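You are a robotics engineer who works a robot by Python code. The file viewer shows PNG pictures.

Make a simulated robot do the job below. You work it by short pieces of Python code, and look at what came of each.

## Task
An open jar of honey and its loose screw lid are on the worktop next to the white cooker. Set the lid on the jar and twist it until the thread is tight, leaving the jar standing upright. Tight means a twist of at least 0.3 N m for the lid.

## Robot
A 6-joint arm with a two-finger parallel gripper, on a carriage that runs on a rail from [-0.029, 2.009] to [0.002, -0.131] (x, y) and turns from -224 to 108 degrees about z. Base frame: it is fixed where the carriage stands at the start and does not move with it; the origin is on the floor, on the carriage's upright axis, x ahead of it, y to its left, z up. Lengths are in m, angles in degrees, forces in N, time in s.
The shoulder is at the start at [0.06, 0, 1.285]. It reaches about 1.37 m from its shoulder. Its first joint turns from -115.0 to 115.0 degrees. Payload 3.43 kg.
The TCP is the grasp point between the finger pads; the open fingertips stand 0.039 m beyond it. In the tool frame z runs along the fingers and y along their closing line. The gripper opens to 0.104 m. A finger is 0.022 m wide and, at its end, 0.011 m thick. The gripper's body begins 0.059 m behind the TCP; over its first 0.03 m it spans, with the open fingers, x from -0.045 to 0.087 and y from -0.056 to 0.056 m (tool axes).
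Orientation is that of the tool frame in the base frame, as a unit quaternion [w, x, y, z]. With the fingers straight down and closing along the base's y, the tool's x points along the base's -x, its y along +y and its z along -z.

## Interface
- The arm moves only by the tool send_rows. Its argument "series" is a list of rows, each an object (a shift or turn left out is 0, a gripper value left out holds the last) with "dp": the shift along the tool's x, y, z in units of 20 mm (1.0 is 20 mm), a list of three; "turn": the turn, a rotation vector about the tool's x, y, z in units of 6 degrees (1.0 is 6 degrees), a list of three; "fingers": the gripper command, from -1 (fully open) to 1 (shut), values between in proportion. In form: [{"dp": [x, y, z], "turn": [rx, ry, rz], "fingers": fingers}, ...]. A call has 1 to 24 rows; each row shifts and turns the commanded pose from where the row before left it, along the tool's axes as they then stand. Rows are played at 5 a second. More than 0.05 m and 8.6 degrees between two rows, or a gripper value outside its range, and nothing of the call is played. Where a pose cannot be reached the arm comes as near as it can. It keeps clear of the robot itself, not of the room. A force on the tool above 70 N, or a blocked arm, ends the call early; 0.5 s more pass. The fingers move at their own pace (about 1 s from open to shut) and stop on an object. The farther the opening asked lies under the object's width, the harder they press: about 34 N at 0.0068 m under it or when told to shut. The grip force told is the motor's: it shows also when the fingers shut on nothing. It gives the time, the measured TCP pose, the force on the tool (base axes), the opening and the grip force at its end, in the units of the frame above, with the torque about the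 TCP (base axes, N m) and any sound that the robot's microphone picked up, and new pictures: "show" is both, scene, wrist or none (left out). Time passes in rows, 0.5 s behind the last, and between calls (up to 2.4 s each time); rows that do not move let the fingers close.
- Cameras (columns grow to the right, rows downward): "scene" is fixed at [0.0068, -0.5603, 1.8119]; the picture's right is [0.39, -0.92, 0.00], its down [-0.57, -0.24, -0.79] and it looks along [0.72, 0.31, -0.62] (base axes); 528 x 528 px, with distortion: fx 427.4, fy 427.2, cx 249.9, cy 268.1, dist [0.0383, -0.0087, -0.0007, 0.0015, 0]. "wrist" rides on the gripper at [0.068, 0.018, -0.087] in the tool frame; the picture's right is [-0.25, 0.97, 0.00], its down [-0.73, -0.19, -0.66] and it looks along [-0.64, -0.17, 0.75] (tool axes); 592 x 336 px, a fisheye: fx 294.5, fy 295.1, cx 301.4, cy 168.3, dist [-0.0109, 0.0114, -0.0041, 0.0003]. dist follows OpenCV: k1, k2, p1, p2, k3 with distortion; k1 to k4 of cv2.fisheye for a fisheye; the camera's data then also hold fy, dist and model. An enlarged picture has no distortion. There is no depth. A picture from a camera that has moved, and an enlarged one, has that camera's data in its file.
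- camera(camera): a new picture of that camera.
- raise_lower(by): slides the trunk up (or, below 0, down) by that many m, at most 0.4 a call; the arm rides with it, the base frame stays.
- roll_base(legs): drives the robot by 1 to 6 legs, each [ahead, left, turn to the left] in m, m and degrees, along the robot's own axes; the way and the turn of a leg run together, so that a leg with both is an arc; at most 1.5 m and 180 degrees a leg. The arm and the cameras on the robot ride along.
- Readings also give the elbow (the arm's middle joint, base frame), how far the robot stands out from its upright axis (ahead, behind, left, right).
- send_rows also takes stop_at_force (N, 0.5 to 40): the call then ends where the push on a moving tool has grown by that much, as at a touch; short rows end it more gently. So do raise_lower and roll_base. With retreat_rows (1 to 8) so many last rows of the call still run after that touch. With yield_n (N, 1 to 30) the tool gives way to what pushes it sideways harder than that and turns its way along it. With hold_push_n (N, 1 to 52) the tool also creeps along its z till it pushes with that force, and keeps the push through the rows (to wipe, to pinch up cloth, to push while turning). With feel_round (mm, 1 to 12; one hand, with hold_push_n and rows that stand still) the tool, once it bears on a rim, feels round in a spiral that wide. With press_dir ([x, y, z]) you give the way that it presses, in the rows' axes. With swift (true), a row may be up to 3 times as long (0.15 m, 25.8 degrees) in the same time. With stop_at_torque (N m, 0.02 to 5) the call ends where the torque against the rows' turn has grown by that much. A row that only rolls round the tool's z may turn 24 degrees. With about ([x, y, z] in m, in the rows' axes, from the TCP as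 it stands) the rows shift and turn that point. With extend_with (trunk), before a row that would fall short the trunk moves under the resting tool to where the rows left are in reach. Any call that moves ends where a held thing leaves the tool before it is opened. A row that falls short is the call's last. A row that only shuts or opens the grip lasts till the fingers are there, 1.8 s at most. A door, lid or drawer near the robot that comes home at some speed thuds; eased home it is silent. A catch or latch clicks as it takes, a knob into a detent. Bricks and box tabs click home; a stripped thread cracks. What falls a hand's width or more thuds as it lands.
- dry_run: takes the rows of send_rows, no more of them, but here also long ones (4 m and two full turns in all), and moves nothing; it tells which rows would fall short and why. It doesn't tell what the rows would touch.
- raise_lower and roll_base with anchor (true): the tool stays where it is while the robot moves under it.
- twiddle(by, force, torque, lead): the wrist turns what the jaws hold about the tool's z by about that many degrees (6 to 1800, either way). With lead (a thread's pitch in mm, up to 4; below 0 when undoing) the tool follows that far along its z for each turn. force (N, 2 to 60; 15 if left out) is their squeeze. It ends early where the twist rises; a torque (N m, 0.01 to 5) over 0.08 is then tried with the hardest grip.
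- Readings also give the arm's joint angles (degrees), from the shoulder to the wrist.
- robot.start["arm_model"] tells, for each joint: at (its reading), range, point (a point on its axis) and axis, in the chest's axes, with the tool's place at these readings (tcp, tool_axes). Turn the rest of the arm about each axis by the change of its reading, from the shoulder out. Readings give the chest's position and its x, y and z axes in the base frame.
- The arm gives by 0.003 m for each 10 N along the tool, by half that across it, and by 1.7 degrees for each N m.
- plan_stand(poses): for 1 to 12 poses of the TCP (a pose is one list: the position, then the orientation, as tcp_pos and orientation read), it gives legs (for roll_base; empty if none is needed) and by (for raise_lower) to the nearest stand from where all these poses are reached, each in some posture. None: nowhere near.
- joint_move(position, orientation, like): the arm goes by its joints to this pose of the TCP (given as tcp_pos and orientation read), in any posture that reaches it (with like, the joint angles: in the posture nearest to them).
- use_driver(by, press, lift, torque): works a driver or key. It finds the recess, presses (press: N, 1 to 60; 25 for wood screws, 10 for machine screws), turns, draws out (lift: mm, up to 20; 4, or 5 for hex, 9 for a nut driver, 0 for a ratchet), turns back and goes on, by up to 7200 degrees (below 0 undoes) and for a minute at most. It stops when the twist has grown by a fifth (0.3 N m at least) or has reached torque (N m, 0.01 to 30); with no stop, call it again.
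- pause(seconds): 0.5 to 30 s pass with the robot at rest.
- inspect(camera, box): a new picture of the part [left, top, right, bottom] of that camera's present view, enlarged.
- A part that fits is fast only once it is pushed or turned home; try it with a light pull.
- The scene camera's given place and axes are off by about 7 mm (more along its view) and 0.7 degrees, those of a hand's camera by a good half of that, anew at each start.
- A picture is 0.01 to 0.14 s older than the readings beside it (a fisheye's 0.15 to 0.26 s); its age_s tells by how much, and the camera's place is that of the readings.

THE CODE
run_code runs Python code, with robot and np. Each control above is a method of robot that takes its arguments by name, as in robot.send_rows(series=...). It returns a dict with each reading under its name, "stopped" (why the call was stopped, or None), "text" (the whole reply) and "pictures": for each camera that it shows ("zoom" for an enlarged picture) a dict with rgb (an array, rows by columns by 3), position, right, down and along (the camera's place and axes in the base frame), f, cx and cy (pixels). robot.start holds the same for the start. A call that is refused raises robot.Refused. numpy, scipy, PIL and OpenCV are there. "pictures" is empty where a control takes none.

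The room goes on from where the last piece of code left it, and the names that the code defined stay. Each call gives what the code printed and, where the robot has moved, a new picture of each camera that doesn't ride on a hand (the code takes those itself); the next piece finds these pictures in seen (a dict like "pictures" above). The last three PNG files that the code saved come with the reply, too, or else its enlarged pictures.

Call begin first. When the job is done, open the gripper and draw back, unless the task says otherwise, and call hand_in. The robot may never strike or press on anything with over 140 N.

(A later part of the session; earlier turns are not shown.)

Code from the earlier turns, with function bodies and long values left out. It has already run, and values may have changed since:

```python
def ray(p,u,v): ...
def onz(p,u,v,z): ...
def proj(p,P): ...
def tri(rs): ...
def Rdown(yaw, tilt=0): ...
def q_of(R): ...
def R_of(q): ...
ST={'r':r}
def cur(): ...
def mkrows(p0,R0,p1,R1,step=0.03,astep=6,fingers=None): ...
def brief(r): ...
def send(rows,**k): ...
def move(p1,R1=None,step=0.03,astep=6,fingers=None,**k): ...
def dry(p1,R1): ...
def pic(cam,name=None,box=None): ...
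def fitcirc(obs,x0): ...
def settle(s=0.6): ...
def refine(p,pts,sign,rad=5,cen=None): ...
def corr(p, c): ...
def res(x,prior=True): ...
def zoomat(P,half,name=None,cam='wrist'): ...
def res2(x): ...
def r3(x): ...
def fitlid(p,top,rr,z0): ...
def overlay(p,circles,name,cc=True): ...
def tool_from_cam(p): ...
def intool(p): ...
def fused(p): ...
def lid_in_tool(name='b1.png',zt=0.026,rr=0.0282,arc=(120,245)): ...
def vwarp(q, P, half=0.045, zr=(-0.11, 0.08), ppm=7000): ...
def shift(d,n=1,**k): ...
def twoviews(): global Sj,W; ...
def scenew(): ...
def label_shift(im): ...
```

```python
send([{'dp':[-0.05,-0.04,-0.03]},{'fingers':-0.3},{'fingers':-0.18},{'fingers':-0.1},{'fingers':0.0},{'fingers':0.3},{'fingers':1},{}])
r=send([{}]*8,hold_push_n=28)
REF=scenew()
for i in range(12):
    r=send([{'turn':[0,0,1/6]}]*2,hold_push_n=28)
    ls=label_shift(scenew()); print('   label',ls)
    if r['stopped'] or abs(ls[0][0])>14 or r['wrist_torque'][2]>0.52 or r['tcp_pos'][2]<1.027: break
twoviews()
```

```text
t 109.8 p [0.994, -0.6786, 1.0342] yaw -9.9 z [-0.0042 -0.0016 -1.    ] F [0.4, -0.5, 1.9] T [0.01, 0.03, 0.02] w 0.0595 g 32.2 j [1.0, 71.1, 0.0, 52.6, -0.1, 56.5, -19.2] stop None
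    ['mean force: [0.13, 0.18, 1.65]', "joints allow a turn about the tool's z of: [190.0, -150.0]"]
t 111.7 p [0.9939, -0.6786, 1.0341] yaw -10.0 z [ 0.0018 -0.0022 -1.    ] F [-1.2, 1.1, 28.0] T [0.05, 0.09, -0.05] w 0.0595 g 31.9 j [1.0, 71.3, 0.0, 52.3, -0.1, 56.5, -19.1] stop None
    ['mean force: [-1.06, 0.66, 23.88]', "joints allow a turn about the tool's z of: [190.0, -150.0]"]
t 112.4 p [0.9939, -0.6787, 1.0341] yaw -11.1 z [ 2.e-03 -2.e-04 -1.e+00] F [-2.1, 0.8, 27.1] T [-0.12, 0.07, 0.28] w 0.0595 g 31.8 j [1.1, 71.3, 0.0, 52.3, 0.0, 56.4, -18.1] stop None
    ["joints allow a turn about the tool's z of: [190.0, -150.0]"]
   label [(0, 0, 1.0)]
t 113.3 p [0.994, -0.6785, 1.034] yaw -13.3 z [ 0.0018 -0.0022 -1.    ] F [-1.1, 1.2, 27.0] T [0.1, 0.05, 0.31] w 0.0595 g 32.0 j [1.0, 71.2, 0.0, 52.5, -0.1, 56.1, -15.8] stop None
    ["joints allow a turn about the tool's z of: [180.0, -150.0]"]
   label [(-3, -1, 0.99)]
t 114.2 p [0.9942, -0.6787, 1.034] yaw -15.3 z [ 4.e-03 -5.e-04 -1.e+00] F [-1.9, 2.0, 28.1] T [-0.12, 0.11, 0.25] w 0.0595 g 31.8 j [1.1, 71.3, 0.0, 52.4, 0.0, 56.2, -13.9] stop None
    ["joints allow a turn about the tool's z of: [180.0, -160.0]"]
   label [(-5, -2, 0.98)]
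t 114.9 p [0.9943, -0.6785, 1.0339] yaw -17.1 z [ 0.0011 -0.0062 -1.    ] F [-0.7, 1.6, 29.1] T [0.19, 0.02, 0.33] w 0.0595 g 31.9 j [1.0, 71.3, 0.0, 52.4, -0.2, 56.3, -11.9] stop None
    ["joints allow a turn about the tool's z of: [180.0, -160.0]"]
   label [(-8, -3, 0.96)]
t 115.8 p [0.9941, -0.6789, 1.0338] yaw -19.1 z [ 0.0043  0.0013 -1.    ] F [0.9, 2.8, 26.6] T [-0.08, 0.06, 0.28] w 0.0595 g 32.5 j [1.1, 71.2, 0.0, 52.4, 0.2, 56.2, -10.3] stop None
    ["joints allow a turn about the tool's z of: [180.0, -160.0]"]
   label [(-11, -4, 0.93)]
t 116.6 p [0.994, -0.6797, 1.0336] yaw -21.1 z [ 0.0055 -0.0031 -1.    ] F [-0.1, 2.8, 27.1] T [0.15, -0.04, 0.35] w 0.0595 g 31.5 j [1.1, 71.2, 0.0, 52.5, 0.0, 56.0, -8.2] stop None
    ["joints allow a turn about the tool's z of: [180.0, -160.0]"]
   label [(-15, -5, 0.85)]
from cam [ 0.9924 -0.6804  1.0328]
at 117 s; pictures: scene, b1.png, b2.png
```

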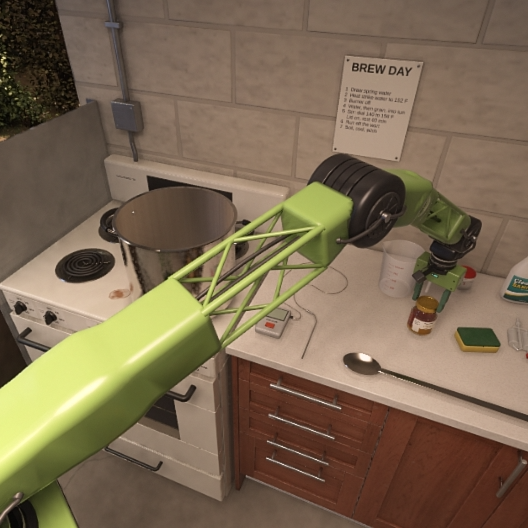

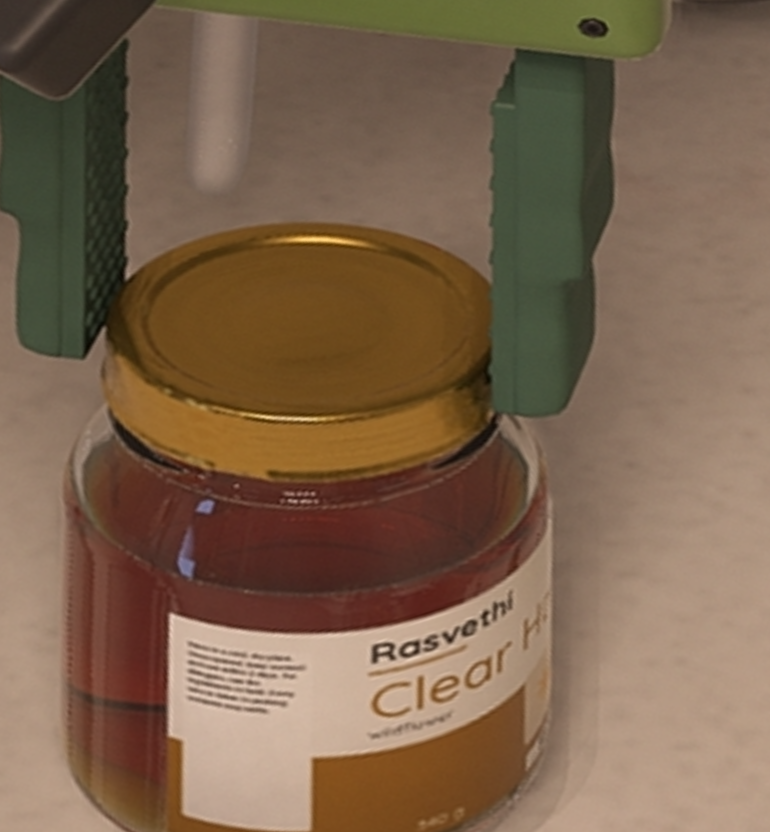

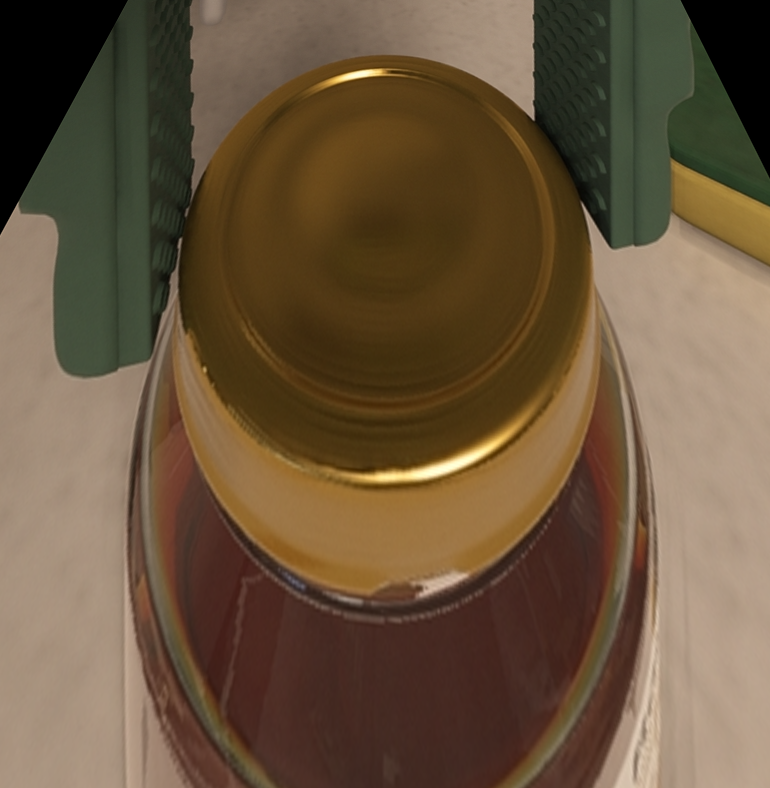

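```python
r=send([{'turn':[0,0,-0.08]}]+[{'dp':[0,0,-0.085]}]*5+[{}])
r=send([{'fingers':-0.2},{'fingers':-0.35},{'fingers':-0.5},{}])
r=send([{'dp':[0,0,-0.5]}]*3+[{}])
move([0.9945,-0.6795,1.056],Rdown(0),step=0.004,fingers=0.23); settle(1.0); brief(ST['r'])
move([0.9945,-0.6795,1.053],Rdown(0),step=0.004); settle(0.8); brief(ST['r'])
twoviews()
c,_=lid_in_tool('b3.png',zt=cur()[0][2]-1.0075,arc=(150,215))
```

```text
t 118.4 p [0.9939, -0.6798, 1.0337] yaw -21.2 z [ 0.0043  0.0012 -1.    ] F [2.8, 1.1, 12.1] T [0.0, 0.04, -0.05] w 0.0595 g 31.5 j [1.1, 71.1, 0.0, 52.7, 0.1, 56.0, -8.0] stop None
    ["joints allow a turn about the tool's z of: [180.0, -160.0]"]
t 120.3 p [0.9941, -0.6797, 1.0334] yaw -21.3 z [-4.e-04 -2.e-03 -1.e+00] F [-0.5, -0.4, -0.9] T [-0.01, 0.0, -0.02] w 0.078 g 0.0 j [1.1, 71.1, 0.0, 52.7, 0.0, 56.2, -7.9] stop None
    ['mean force: [-0.21, -0.12, -0.13]', "joints allow a turn about the tool's z of: [180.0, -160.0]"]
t 121.5 p [0.9935, -0.6793, 1.059] yaw -21.3 z [-4.e-04 -2.e-03 -1.e+00] F [0.3, -0.1, 0.0] T [0.02, 0.02, 0.02] w 0.078 g 0.0 j [1.1, 69.6, 0.0, 53.2, 0.0, 57.2, -7.9] stop None
    ["joints allow a turn about the tool's z of: [180.0, -160.0]"]
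t 122.7 p [0.9949, -0.6794, 1.0544] yaw 0.1 z [-0.002  0.008 -1.   ] F [0.7, -0.6, -0.1] T [0.0, -0.01, 0.0] w 0.04 g 0.0 j [1.1, 70.1, 0.0, 52.3, 0.3, 57.9, -29.6] stop None
    ["joints allow a turn about the tool's z of: [200.0, -140.0]"]
t 123.7 p [0.9942, -0.6796, 1.0542] yaw 0.1 z [-0.002  0.006 -1.   ] F [-0.2, 1.2, 0.3] T [-0.02, 0.03, 0.02] w 0.04 g 0.2 j [1.1, 70.0, 0.0, 52.5, 0.2, 57.7, -29.4] stop None
    ['mean force: [-0.14, -0.06, -0.03]']
t 124.1 p [0.9968, -0.6806, 1.0525] yaw -0.0 z [ 0.    -0.004 -1.   ] F [0.8, -0.2, 0.4] T [0.0, 0.0, -0.03] w 0.04 g 0.1 j [1.0, 70.1, 0.0, 52.5, -0.1, 57.2, -29.1] stop None
    ["joints allow a turn about the tool's z of: [200.0, -140.0]"]
t 124.9 p [0.9967, -0.6807, 1.0526] yaw -0.0 z [ 0.    -0.004 -1.   ] F [-0.1, 0.1, 0.5] T [0.0, -0.01, 0.0] w 0.04 g 0.1 j [1.0, 70.1, 0.0, 52.6, -0.1, 57.2, -29.1] stop None
    ['mean force: [0.38, 0.45, -0.08]']
from cam [ 0.9952 -0.6796  1.0533]
lid in tool [ 0.81 -0.35 45.1 ] rms 0.05
at 125 s; pictures: scene, b1.png, b2.png, b3.png
```

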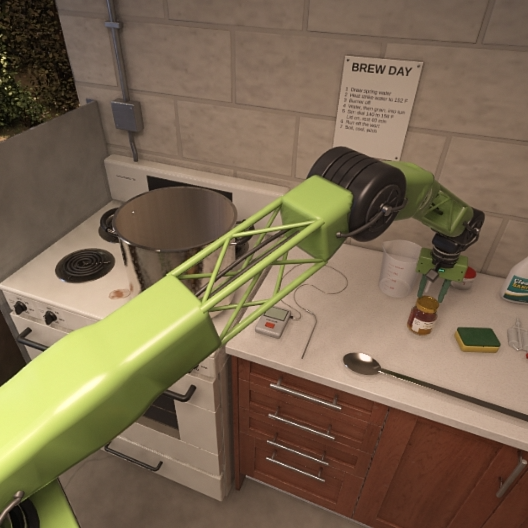

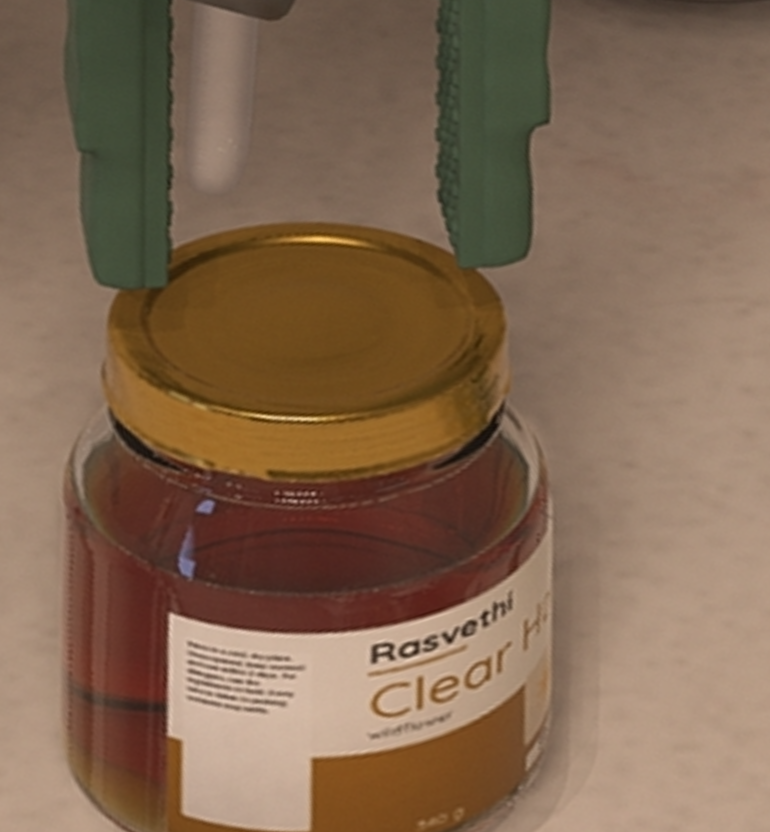

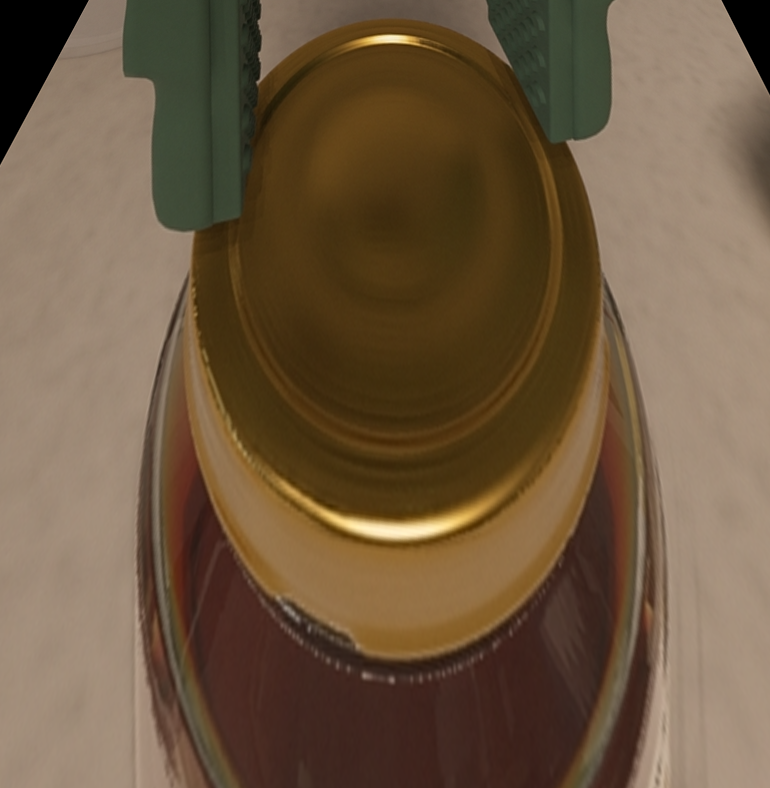

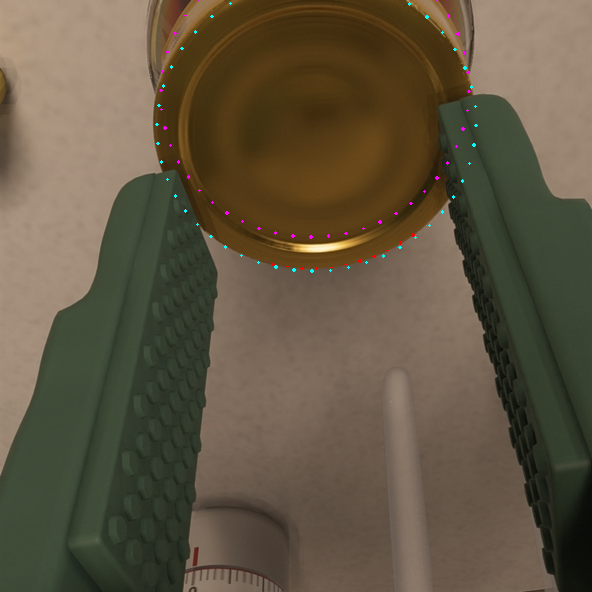

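```python
send([{'dp':[0.075,0,0]}])
r=send([{'dp':[0,0,0.05]} for i in range(14)],stop_at_force=4)
r=send([{}]*5,hold_push_n=20)
r=send([{}]*6,hold_push_n=38)
r=send([{}]*8,hold_push_n=50)
print(label_shift(scenew())); twoviews()
```

```text
t 125.5 p [0.9934, -0.6787, 1.0535] yaw -0.0 z [ 0.    -0.004 -1.   ] F [-0.1, 0.9, 0.0] T [0.02, -0.01, 0.01] w 0.04 g 0.1 j [1.1, 69.8, 0.0, 53.2, -0.1, 56.8, -29.2] stop None
    ["joints allow a turn about the tool's z of: [200.0, -140.0]"]
t 128.6 p [0.9931, -0.6786, 1.0394] yaw -0.0 z [ 0.    -0.004 -1.   ] F [-0.3, -0.3, -0.3] T [0.01, -0.02, -0.01] w 0.04 g 0.1 j [1.1, 70.6, 0.0, 53.0, -0.1, 56.2, -29.2] stop None
    ["joints allow a turn about the tool's z of: [200.0, -140.0]"]
t 129.8 p [0.9938, -0.6788, 1.0374] yaw 0.0 z [ 0.002 -0.004 -1.   ] F [-2.3, 0.4, 19.1] T [0.1, 0.1, -0.02] w 0.04 g 0.1 j [1.1, 70.9, 0.0, 52.7, 0.0, 56.1, -29.3] stop None
    ['mean force: [-1.41, 1.04, 14.35]', "joints allow a turn about the tool's z of: [200.0, -140.0]"]
t 131.2 p [0.9938, -0.6789, 1.0372] yaw 0.0 z [ 0.006 -0.002 -1.   ] F [-3.0, 1.4, 39.0] T [0.17, 0.19, 0.03] w 0.04 g 0.0 j [1.1, 71.1, 0.0, 52.5, 0.0, 56.2, -29.3] stop None
    ['mean force: [-3.13, 1.52, 34.58]', "joints allow a turn about the tool's z of: [200.0, -140.0]"]
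t 133.0 p [0.9939, -0.6789, 1.0371] yaw 0.0 z [ 0.006 -0.004 -1.   ] F [-5.4, 2.6, 52.1] T [0.19, 0.23, -0.02] w 0.0397 g 0.1 j [1.1, 71.2, 0.0, 52.3, 0.0, 56.2, -29.3] stop None
    ['mean force: [-4.15, 1.71, 48.19]', "joints allow a turn about the tool's z of: [200.0, -140.0]"]
[(-15, -6, 0.84)]
from cam [ 0.9937 -0.6812  1.036 ]
at 133 s; pictures: scene, b1.png, b2.png
```

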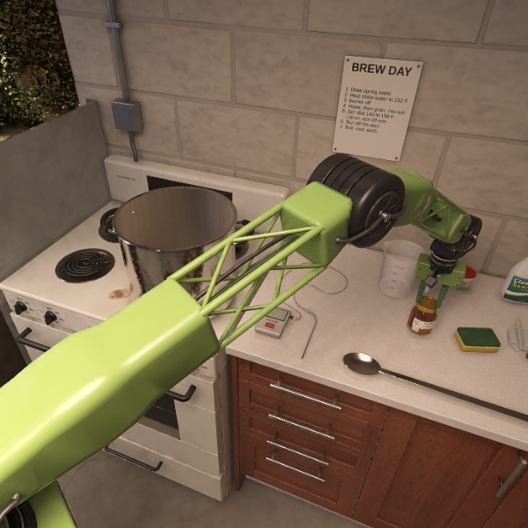

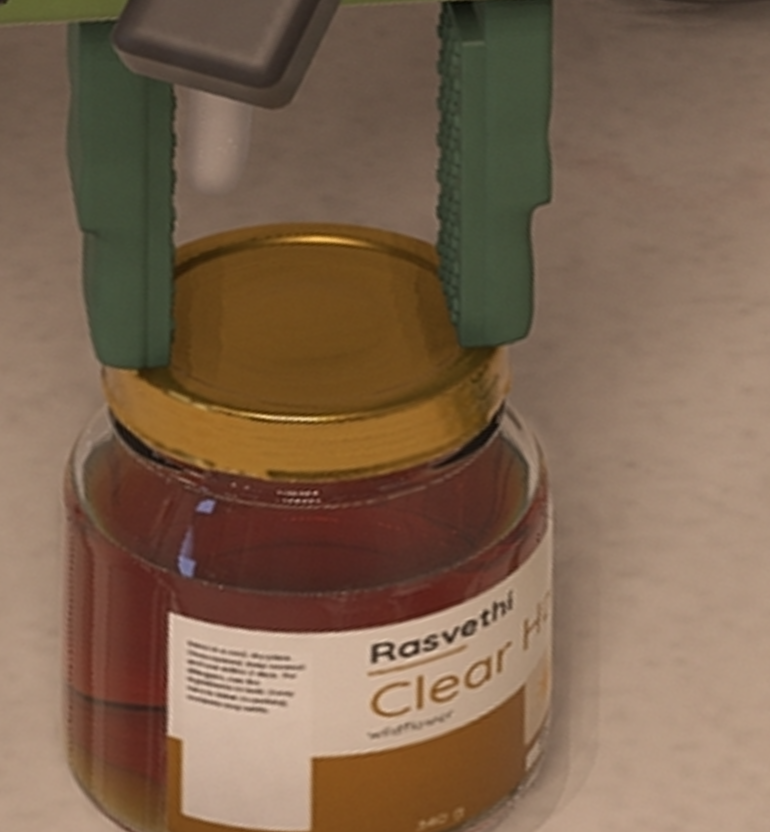

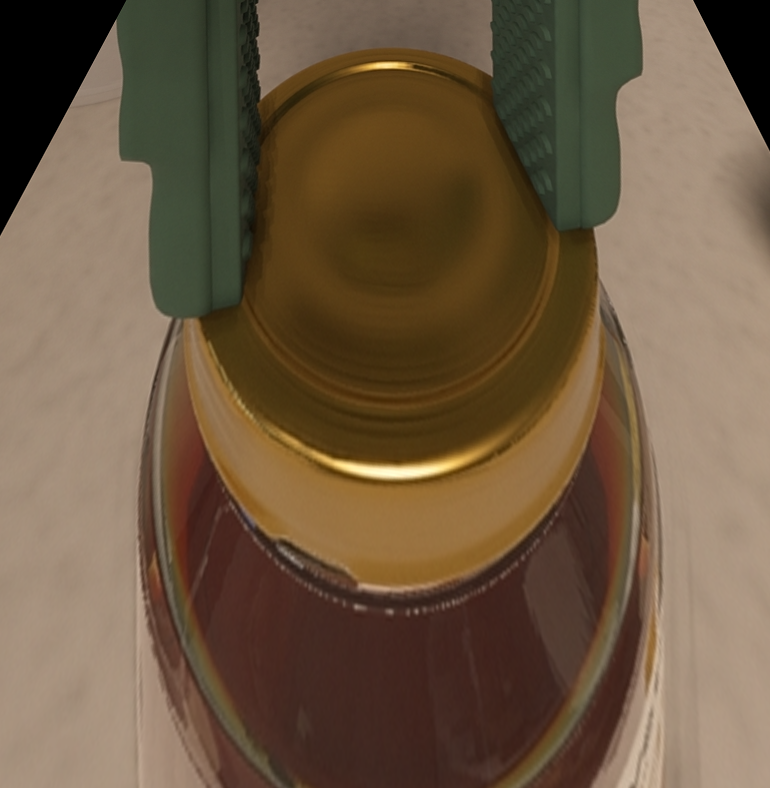

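```python
REF=scenew()
for i in range(12):
    r=send([{'turn':[0,0,1/6]}]*2,hold_push_n=50)
    ls=label_shift(scenew()); print('   label',ls)
    if r['stopped'] or abs(ls[0][0])>14 or r['wrist_torque'][2]>0.54 or r['tcp_pos'][2]<1.033: break
settle(1.0); brief(ST['r'])
twoviews()
```

```text
t 133.7 p [0.9939, -0.6788, 1.0371] yaw -1.3 z [ 0.006  -0.0041 -1.    ] F [-3.0, 1.1, 51.5] T [0.23, 0.23, 0.42] w 0.0397 g 0.0 j [1.1, 71.2, 0.0, 52.4, 0.0, 56.2, -27.9] stop None
    ["joints allow a turn about the tool's z of: [200.0, -140.0]"]
   label [(0, 0, 1.0)]
t 134.4 p [0.994, -0.6788, 1.037] yaw -3.4 z [ 0.0059 -0.0042 -1.    ] F [-5.1, 1.6, 52.0] T [0.24, 0.26, 0.44] w 0.0397 g 0.0 j [1.1, 71.2, 0.0, 52.4, 0.0, 56.1, -25.8] stop None
    ["joints allow a turn about the tool's z of: [190.0, -140.0]"]
   label [(0, 0, 0.99)]
t 135.1 p [0.994, -0.6788, 1.037] yaw -5.2 z [ 0.0078 -0.0044 -1.    ] F [-4.3, 0.9, 50.5] T [0.26, 0.23, 0.49] w 0.0397 g 0.0 j [1.1, 71.2, 0.0, 52.4, 0.0, 56.1, -24.0] stop None
    ["joints allow a turn about the tool's z of: [190.0, -150.0]"]
   label [(-1, 0, 0.99)]
t 135.8 p [0.994, -0.6787, 1.037] yaw -7.1 z [ 0.0097 -0.0046 -0.9999] F [-4.5, 1.2, 49.6] T [0.23, 0.26, 0.49] w 0.0397 g 0.0 j [1.1, 71.1, 0.0, 52.5, 0.0, 56.0, -22.1] stop None
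    ["joints allow a turn about the tool's z of: [190.0, -150.0]"]
   label [(-3, -1, 0.99)]
t 136.5 p [0.994, -0.6787, 1.037] yaw -9.2 z [ 0.0096 -0.0048 -0.9999] F [-3.4, 1.2, 48.8] T [0.19, 0.25, 0.49] w 0.0397 g 0.0 j [1.1, 71.1, 0.0, 52.5, 0.1, 56.0, -20.0] stop None
    ["joints allow a turn about the tool's z of: [190.0, -150.0]"]
   label [(-3, -1, 0.99)]
t 137.1 p [0.9941, -0.6788, 1.0369] yaw -10.9 z [ 0.0056 -0.0046 -1.    ] F [-3.0, 2.1, 49.6] T [0.2, 0.23, 0.59] w 0.0393 g 0.0 j [1.1, 71.2, 0.0, 52.3, 0.1, 56.2, -18.3] stop None
    ["joints allow a turn about the tool's z of: [190.0, -150.0]"]
   label [(-4, -1, 0.98)]
t 138.1 p [0.9942, -0.6788, 1.0369] yaw -11.3 z [ 8.e-03 -8.e-04 -1.e+00] F [-2.4, 1.9, 48.1] T [0.15, 0.22, 0.37] w 0.0393 g 0.1 j [1.1, 71.2, 0.0, 52.2, 0.1, 56.3, -17.9] stop None
    ['mean force: [-4.18, 1.88, 48.98]']
from cam [ 0.9944 -0.6804  1.0369]
at 138 s; pictures: scene, b1.png, b2.png
```

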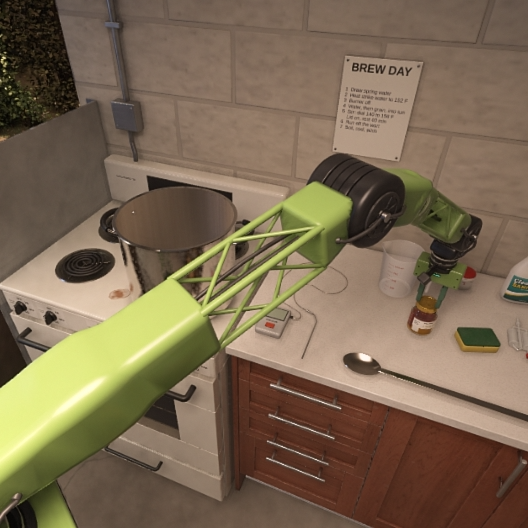

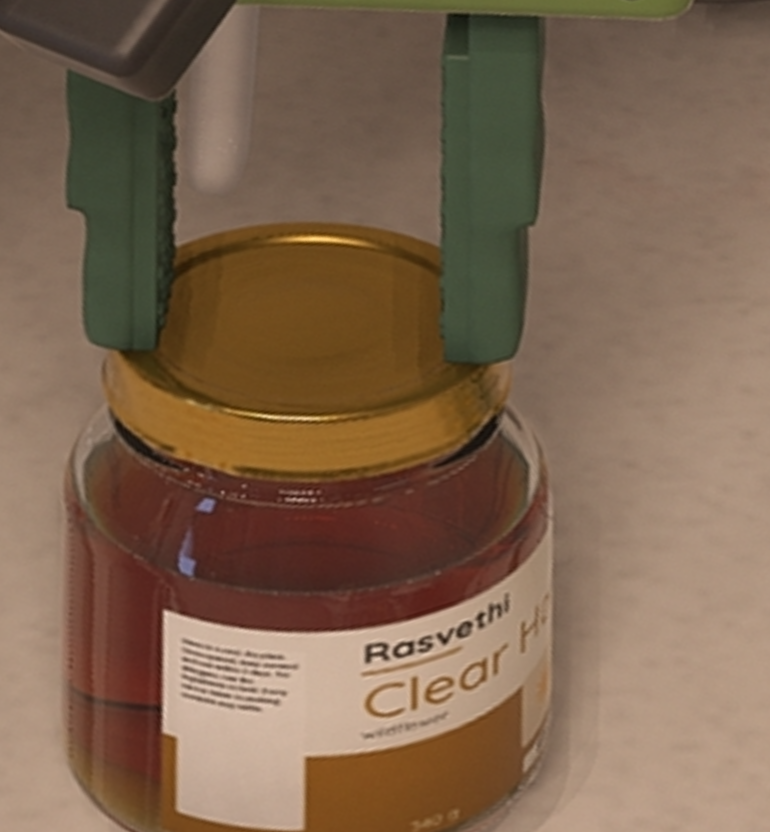

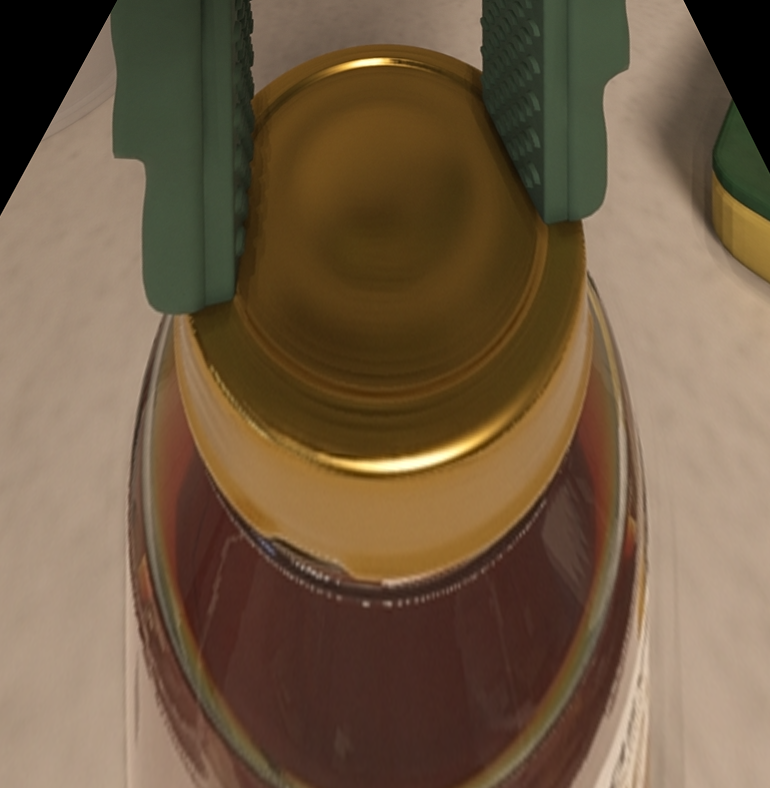

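```python
REF=scenew()
for i in range(4):
    r=send([{'turn':[0,0,1/6]}]*2,hold_push_n=52)
    ls=label_shift(scenew()); print('   label',ls)
    if r['stopped'] or abs(ls[0][0])>14 or r['wrist_torque'][2]>0.66 or r['tcp_pos'][2]<1.033: break
twoviews()
```

```text
t 138.8 p [0.9942, -0.6787, 1.0369] yaw -13.0 z [ 0.0077 -0.0029 -1.    ] F [-4.3, 1.9, 50.4] T [0.26, 0.27, 0.57] w 0.0393 g 0.0 j [1.1, 71.2, 0.0, 52.4, 0.0, 56.0, -16.3] stop None
    ["joints allow a turn about the tool's z of: [180.0, -150.0]"]
   label [(-1, 0, 0.99)]
t 139.5 p [0.9947, -0.6795, 1.0362] yaw -14.9 z [ 0.0057 -0.0028 -1.    ] F [-5.1, 2.3, 51.3] T [0.17, 0.25, 0.54] w 0.0393 g 0.1 j [1.1, 71.3, 0.0, 52.2, 0.0, 56.3, -14.3] stop None
    ["joints allow a turn about the tool's z of: [180.0, -160.0]"]
   label [(-3, -1, 0.99)]
t 140.1 p [0.9945, -0.6794, 1.0362] yaw -16.8 z [ 0.0096 -0.0034 -0.9999] F [-2.1, 1.9, 52.2] T [0.25, 0.18, 0.58] w 0.0393 g 0.1 j [1.1, 71.2, 0.0, 52.5, 0.0, 55.9, -12.4] stop None
    ["joints allow a turn about the tool's z of: [180.0, -160.0]"]
   label [(-4, -1, 0.99)]
t 140.8 p [0.9947, -0.6795, 1.0362] yaw -18.9 z [ 0.0076 -0.0033 -1.    ] F [-4.1, 1.5, 50.7] T [0.14, 0.22, 0.64] w 0.0393 g 0.1 j [1.1, 71.2, 0.0, 52.3, 0.1, 56.1, -10.4] stop None
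    ["joints allow a turn about the tool's z of: [180.0, -160.0]"]
   label [(-4, -1, 0.98)]
from cam [ 0.9929 -0.6801  1.0361]
at 141 s; pictures: scene, b1.png, b2.png
```

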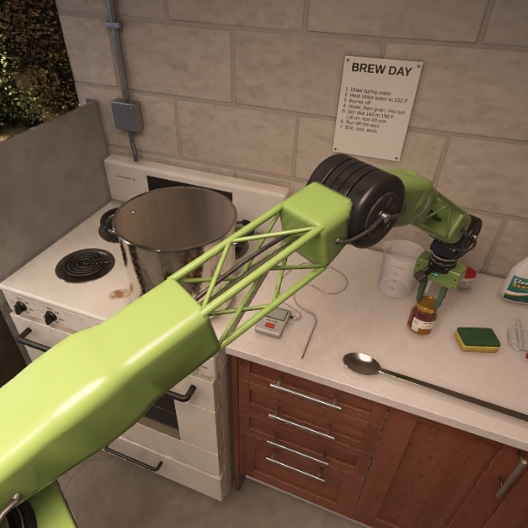

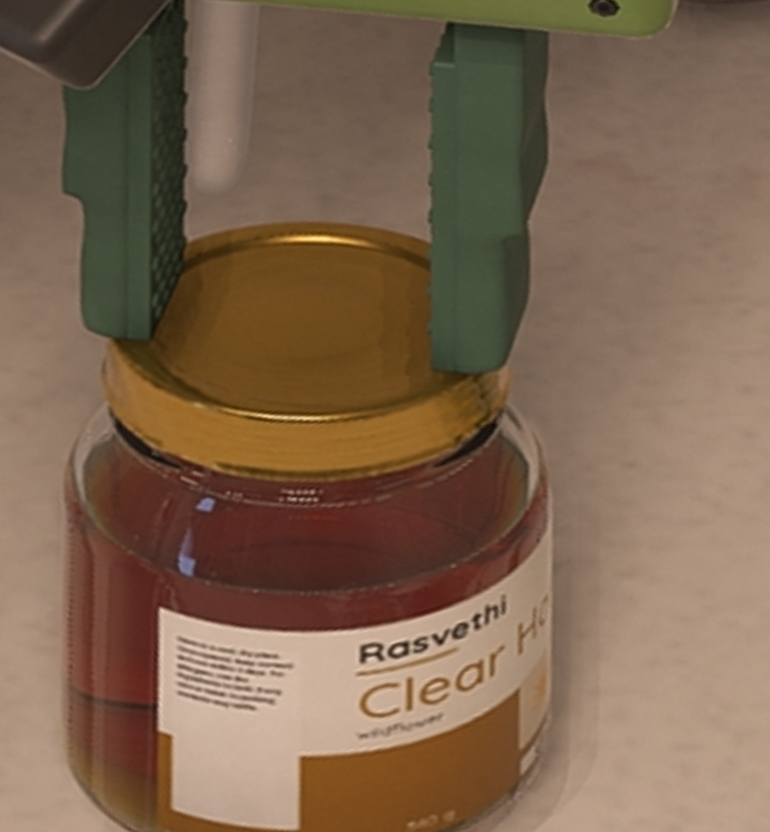

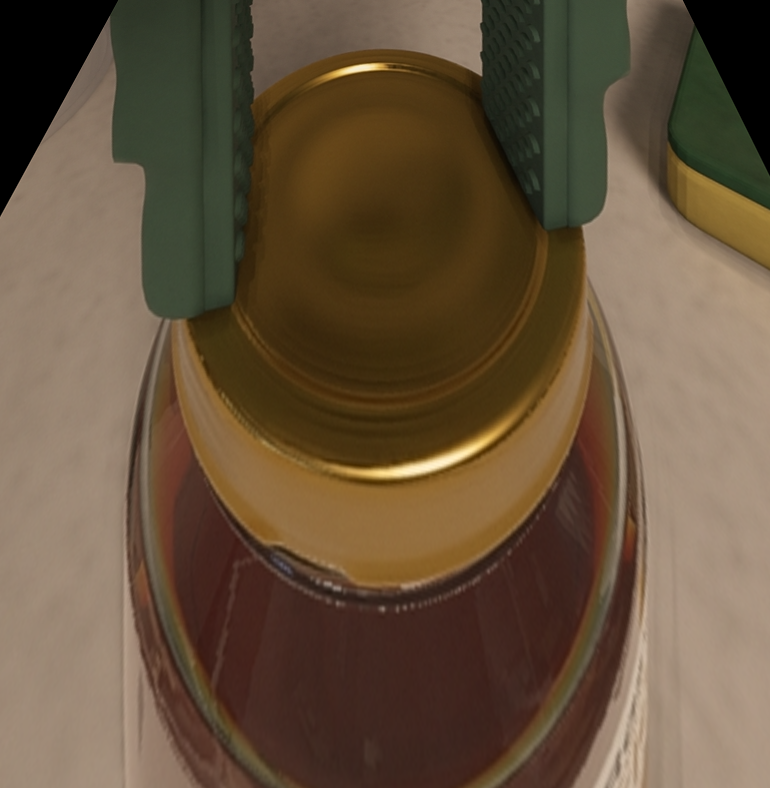

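```python
r=send([{'dp':[0,0,-0.1]}]*12)
r=send([{'dp':[0,0,-0.5]}]*5+[{'fingers':-1},{}])
move([0.90,-0.63,1.12],Rdown(-28),step=0.02)
move([0.86,-0.61,1.06],Rdown(-28),step=0.02); settle(1.0)
Wf=zoomat([0.994,-0.68,0.97],60,'b1.png')
Sf=pic('scene','b2.png',[385,275,465,355])
Zf=pic('scene','b3.png',[330,260,470,400])
```

```text
t 143.3 p [0.9938, -0.6808, 1.0371] yaw -19.9 z [ 0.0013 -0.0043 -1.    ] F [-0.6, 0.1, 5.7] T [0.08, 0.03, 0.02] w 0.0397 g 0.0 j [1.0, 70.9, 0.0, 52.7, -0.2, 56.3, -9.1] stop None
    ["joints allow a turn about the tool's z of: [180.0, -160.0]"]
t 145.4 p [0.9936, -0.6786, 1.0843] yaw -20.0 z [-0.001  -0.0059 -1.    ] F [0.6, -0.6, -0.2] T [0.0, -0.01, -0.04] w 0.1039 g 0.0 j [1.0, 68.3, 0.0, 53.0, -0.4, 58.6, -8.9] stop None
    ['mean force: [-0.15, -0.22, 0.09]', "joints allow a turn about the tool's z of: [180.0, -160.0]"]
t 147.1 p [0.9014, -0.631, 1.1192] yaw -28.0 z [ 0.0049  0.0029 -1.    ] F [-0.4, 0.1, 0.3] T [0.03, 0.0, 0.0] w 0.1039 g 0.1 j [1.3, 57.3, 0.0, 76.4, 0.2, 46.1, -1.5] stop None
    ["joints allow a turn about the tool's z of: [170.0, -170.0]"]
t 148.6 p [0.8599, -0.6102, 1.0599] yaw -28.0 z [-0.0044 -0.001  -1.    ] F [-0.1, 0.1, -0.7] T [0.02, -0.04, -0.01] w 0.1039 g 0.0 j [1.4, 57.9, 0.0, 84.8, -0.4, 37.4, -1.2] stop None
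    ["joints allow a turn about the tool's z of: [170.0, -170.0]"]
at 150 s; pictures: scene, b1.png, b2.png, b3.png
```

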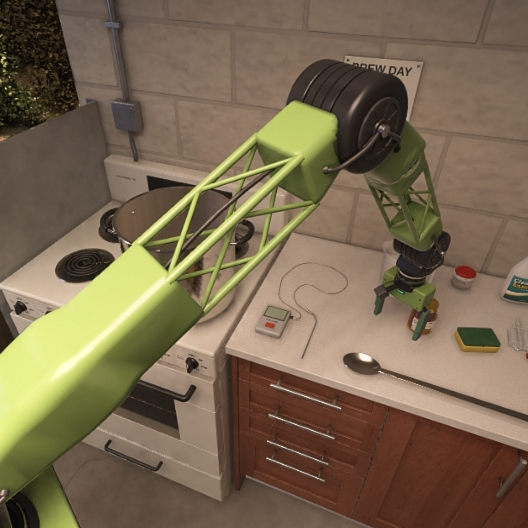

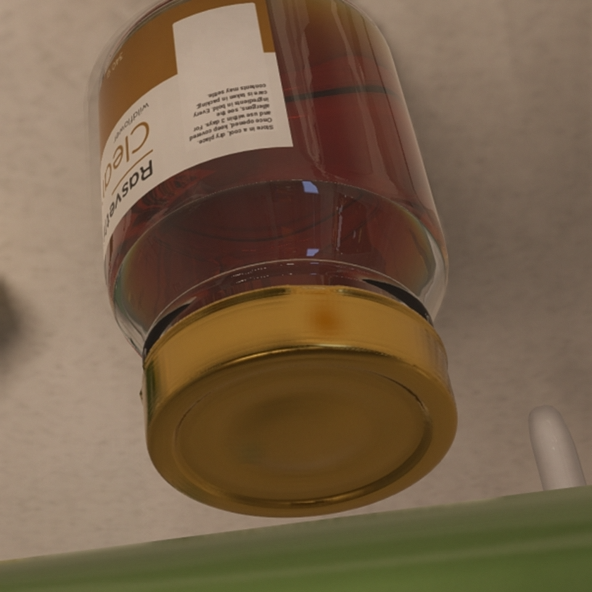

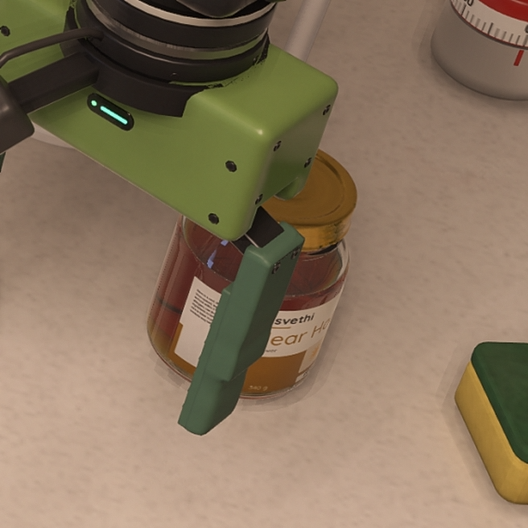

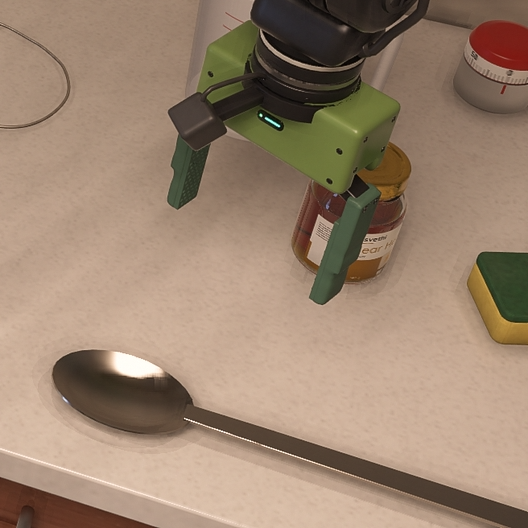

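```python
move([0.82,-0.58,1.20],Rdown(-28))
move([0.50,-0.40,1.35],Rdown(-28)); settle(1.0)
Sf=pic('scene','b2.png',[385,275,465,355])
Zf=pic('scene','b3.png',[330,260,470,400])
```

```text
t 151.3 p [0.8185, -0.5791, 1.1997] yaw -28.0 z [ 0.0039 -0.001  -1.    ] F [0.2, -0.2, -0.9] T [-0.02, 0.01, 0.04] w 0.1039 g 0.1 j [1.0, 46.4, 0.0, 91.8, 0.2, 41.5, -1.2] stop None
    ["joints allow a turn about the tool's z of: [170.0, -170.0]"]
t 154.7 p [0.4997, -0.4013, 1.3528] yaw -27.9 z [-0.0034  0.0029 -1.    ] F [-0.3, -0.2, -0.2] T [0.0, -0.04, 0.0] w 0.1039 g 0.0 j [0.8, 15.7, 0.0, 133.0, 0.1, 31.4, -1.0] stop None
    ["joints allow a turn about the tool's z of: [170.0, -170.0]"]
at 156 s; pictures: scene, b2.png, b3.png
```

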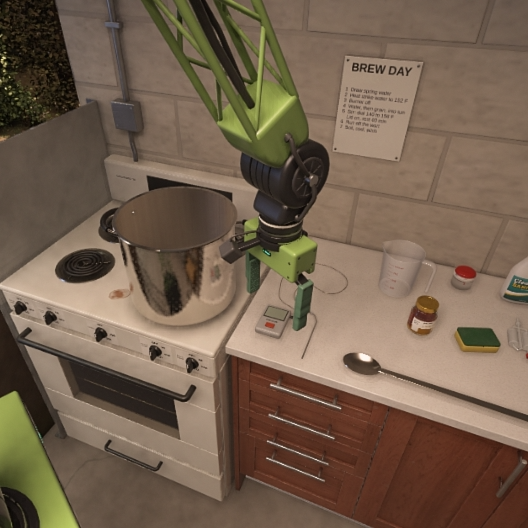

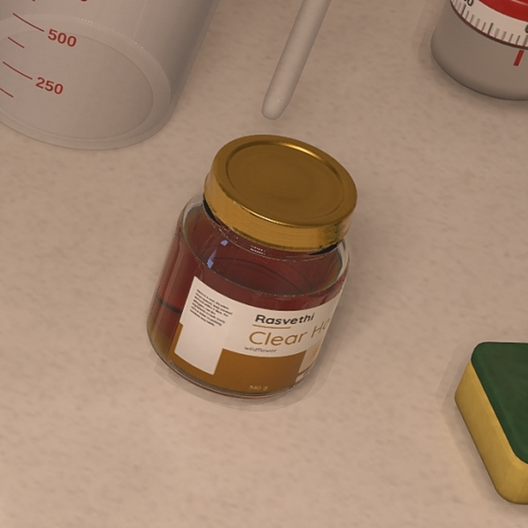

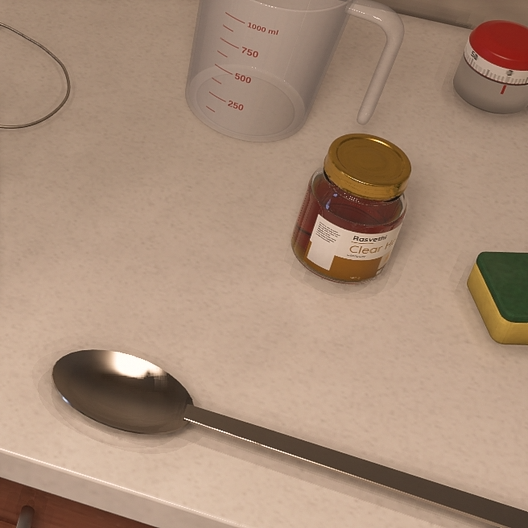

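Request:
hand_in()

```text
Handed in.
```

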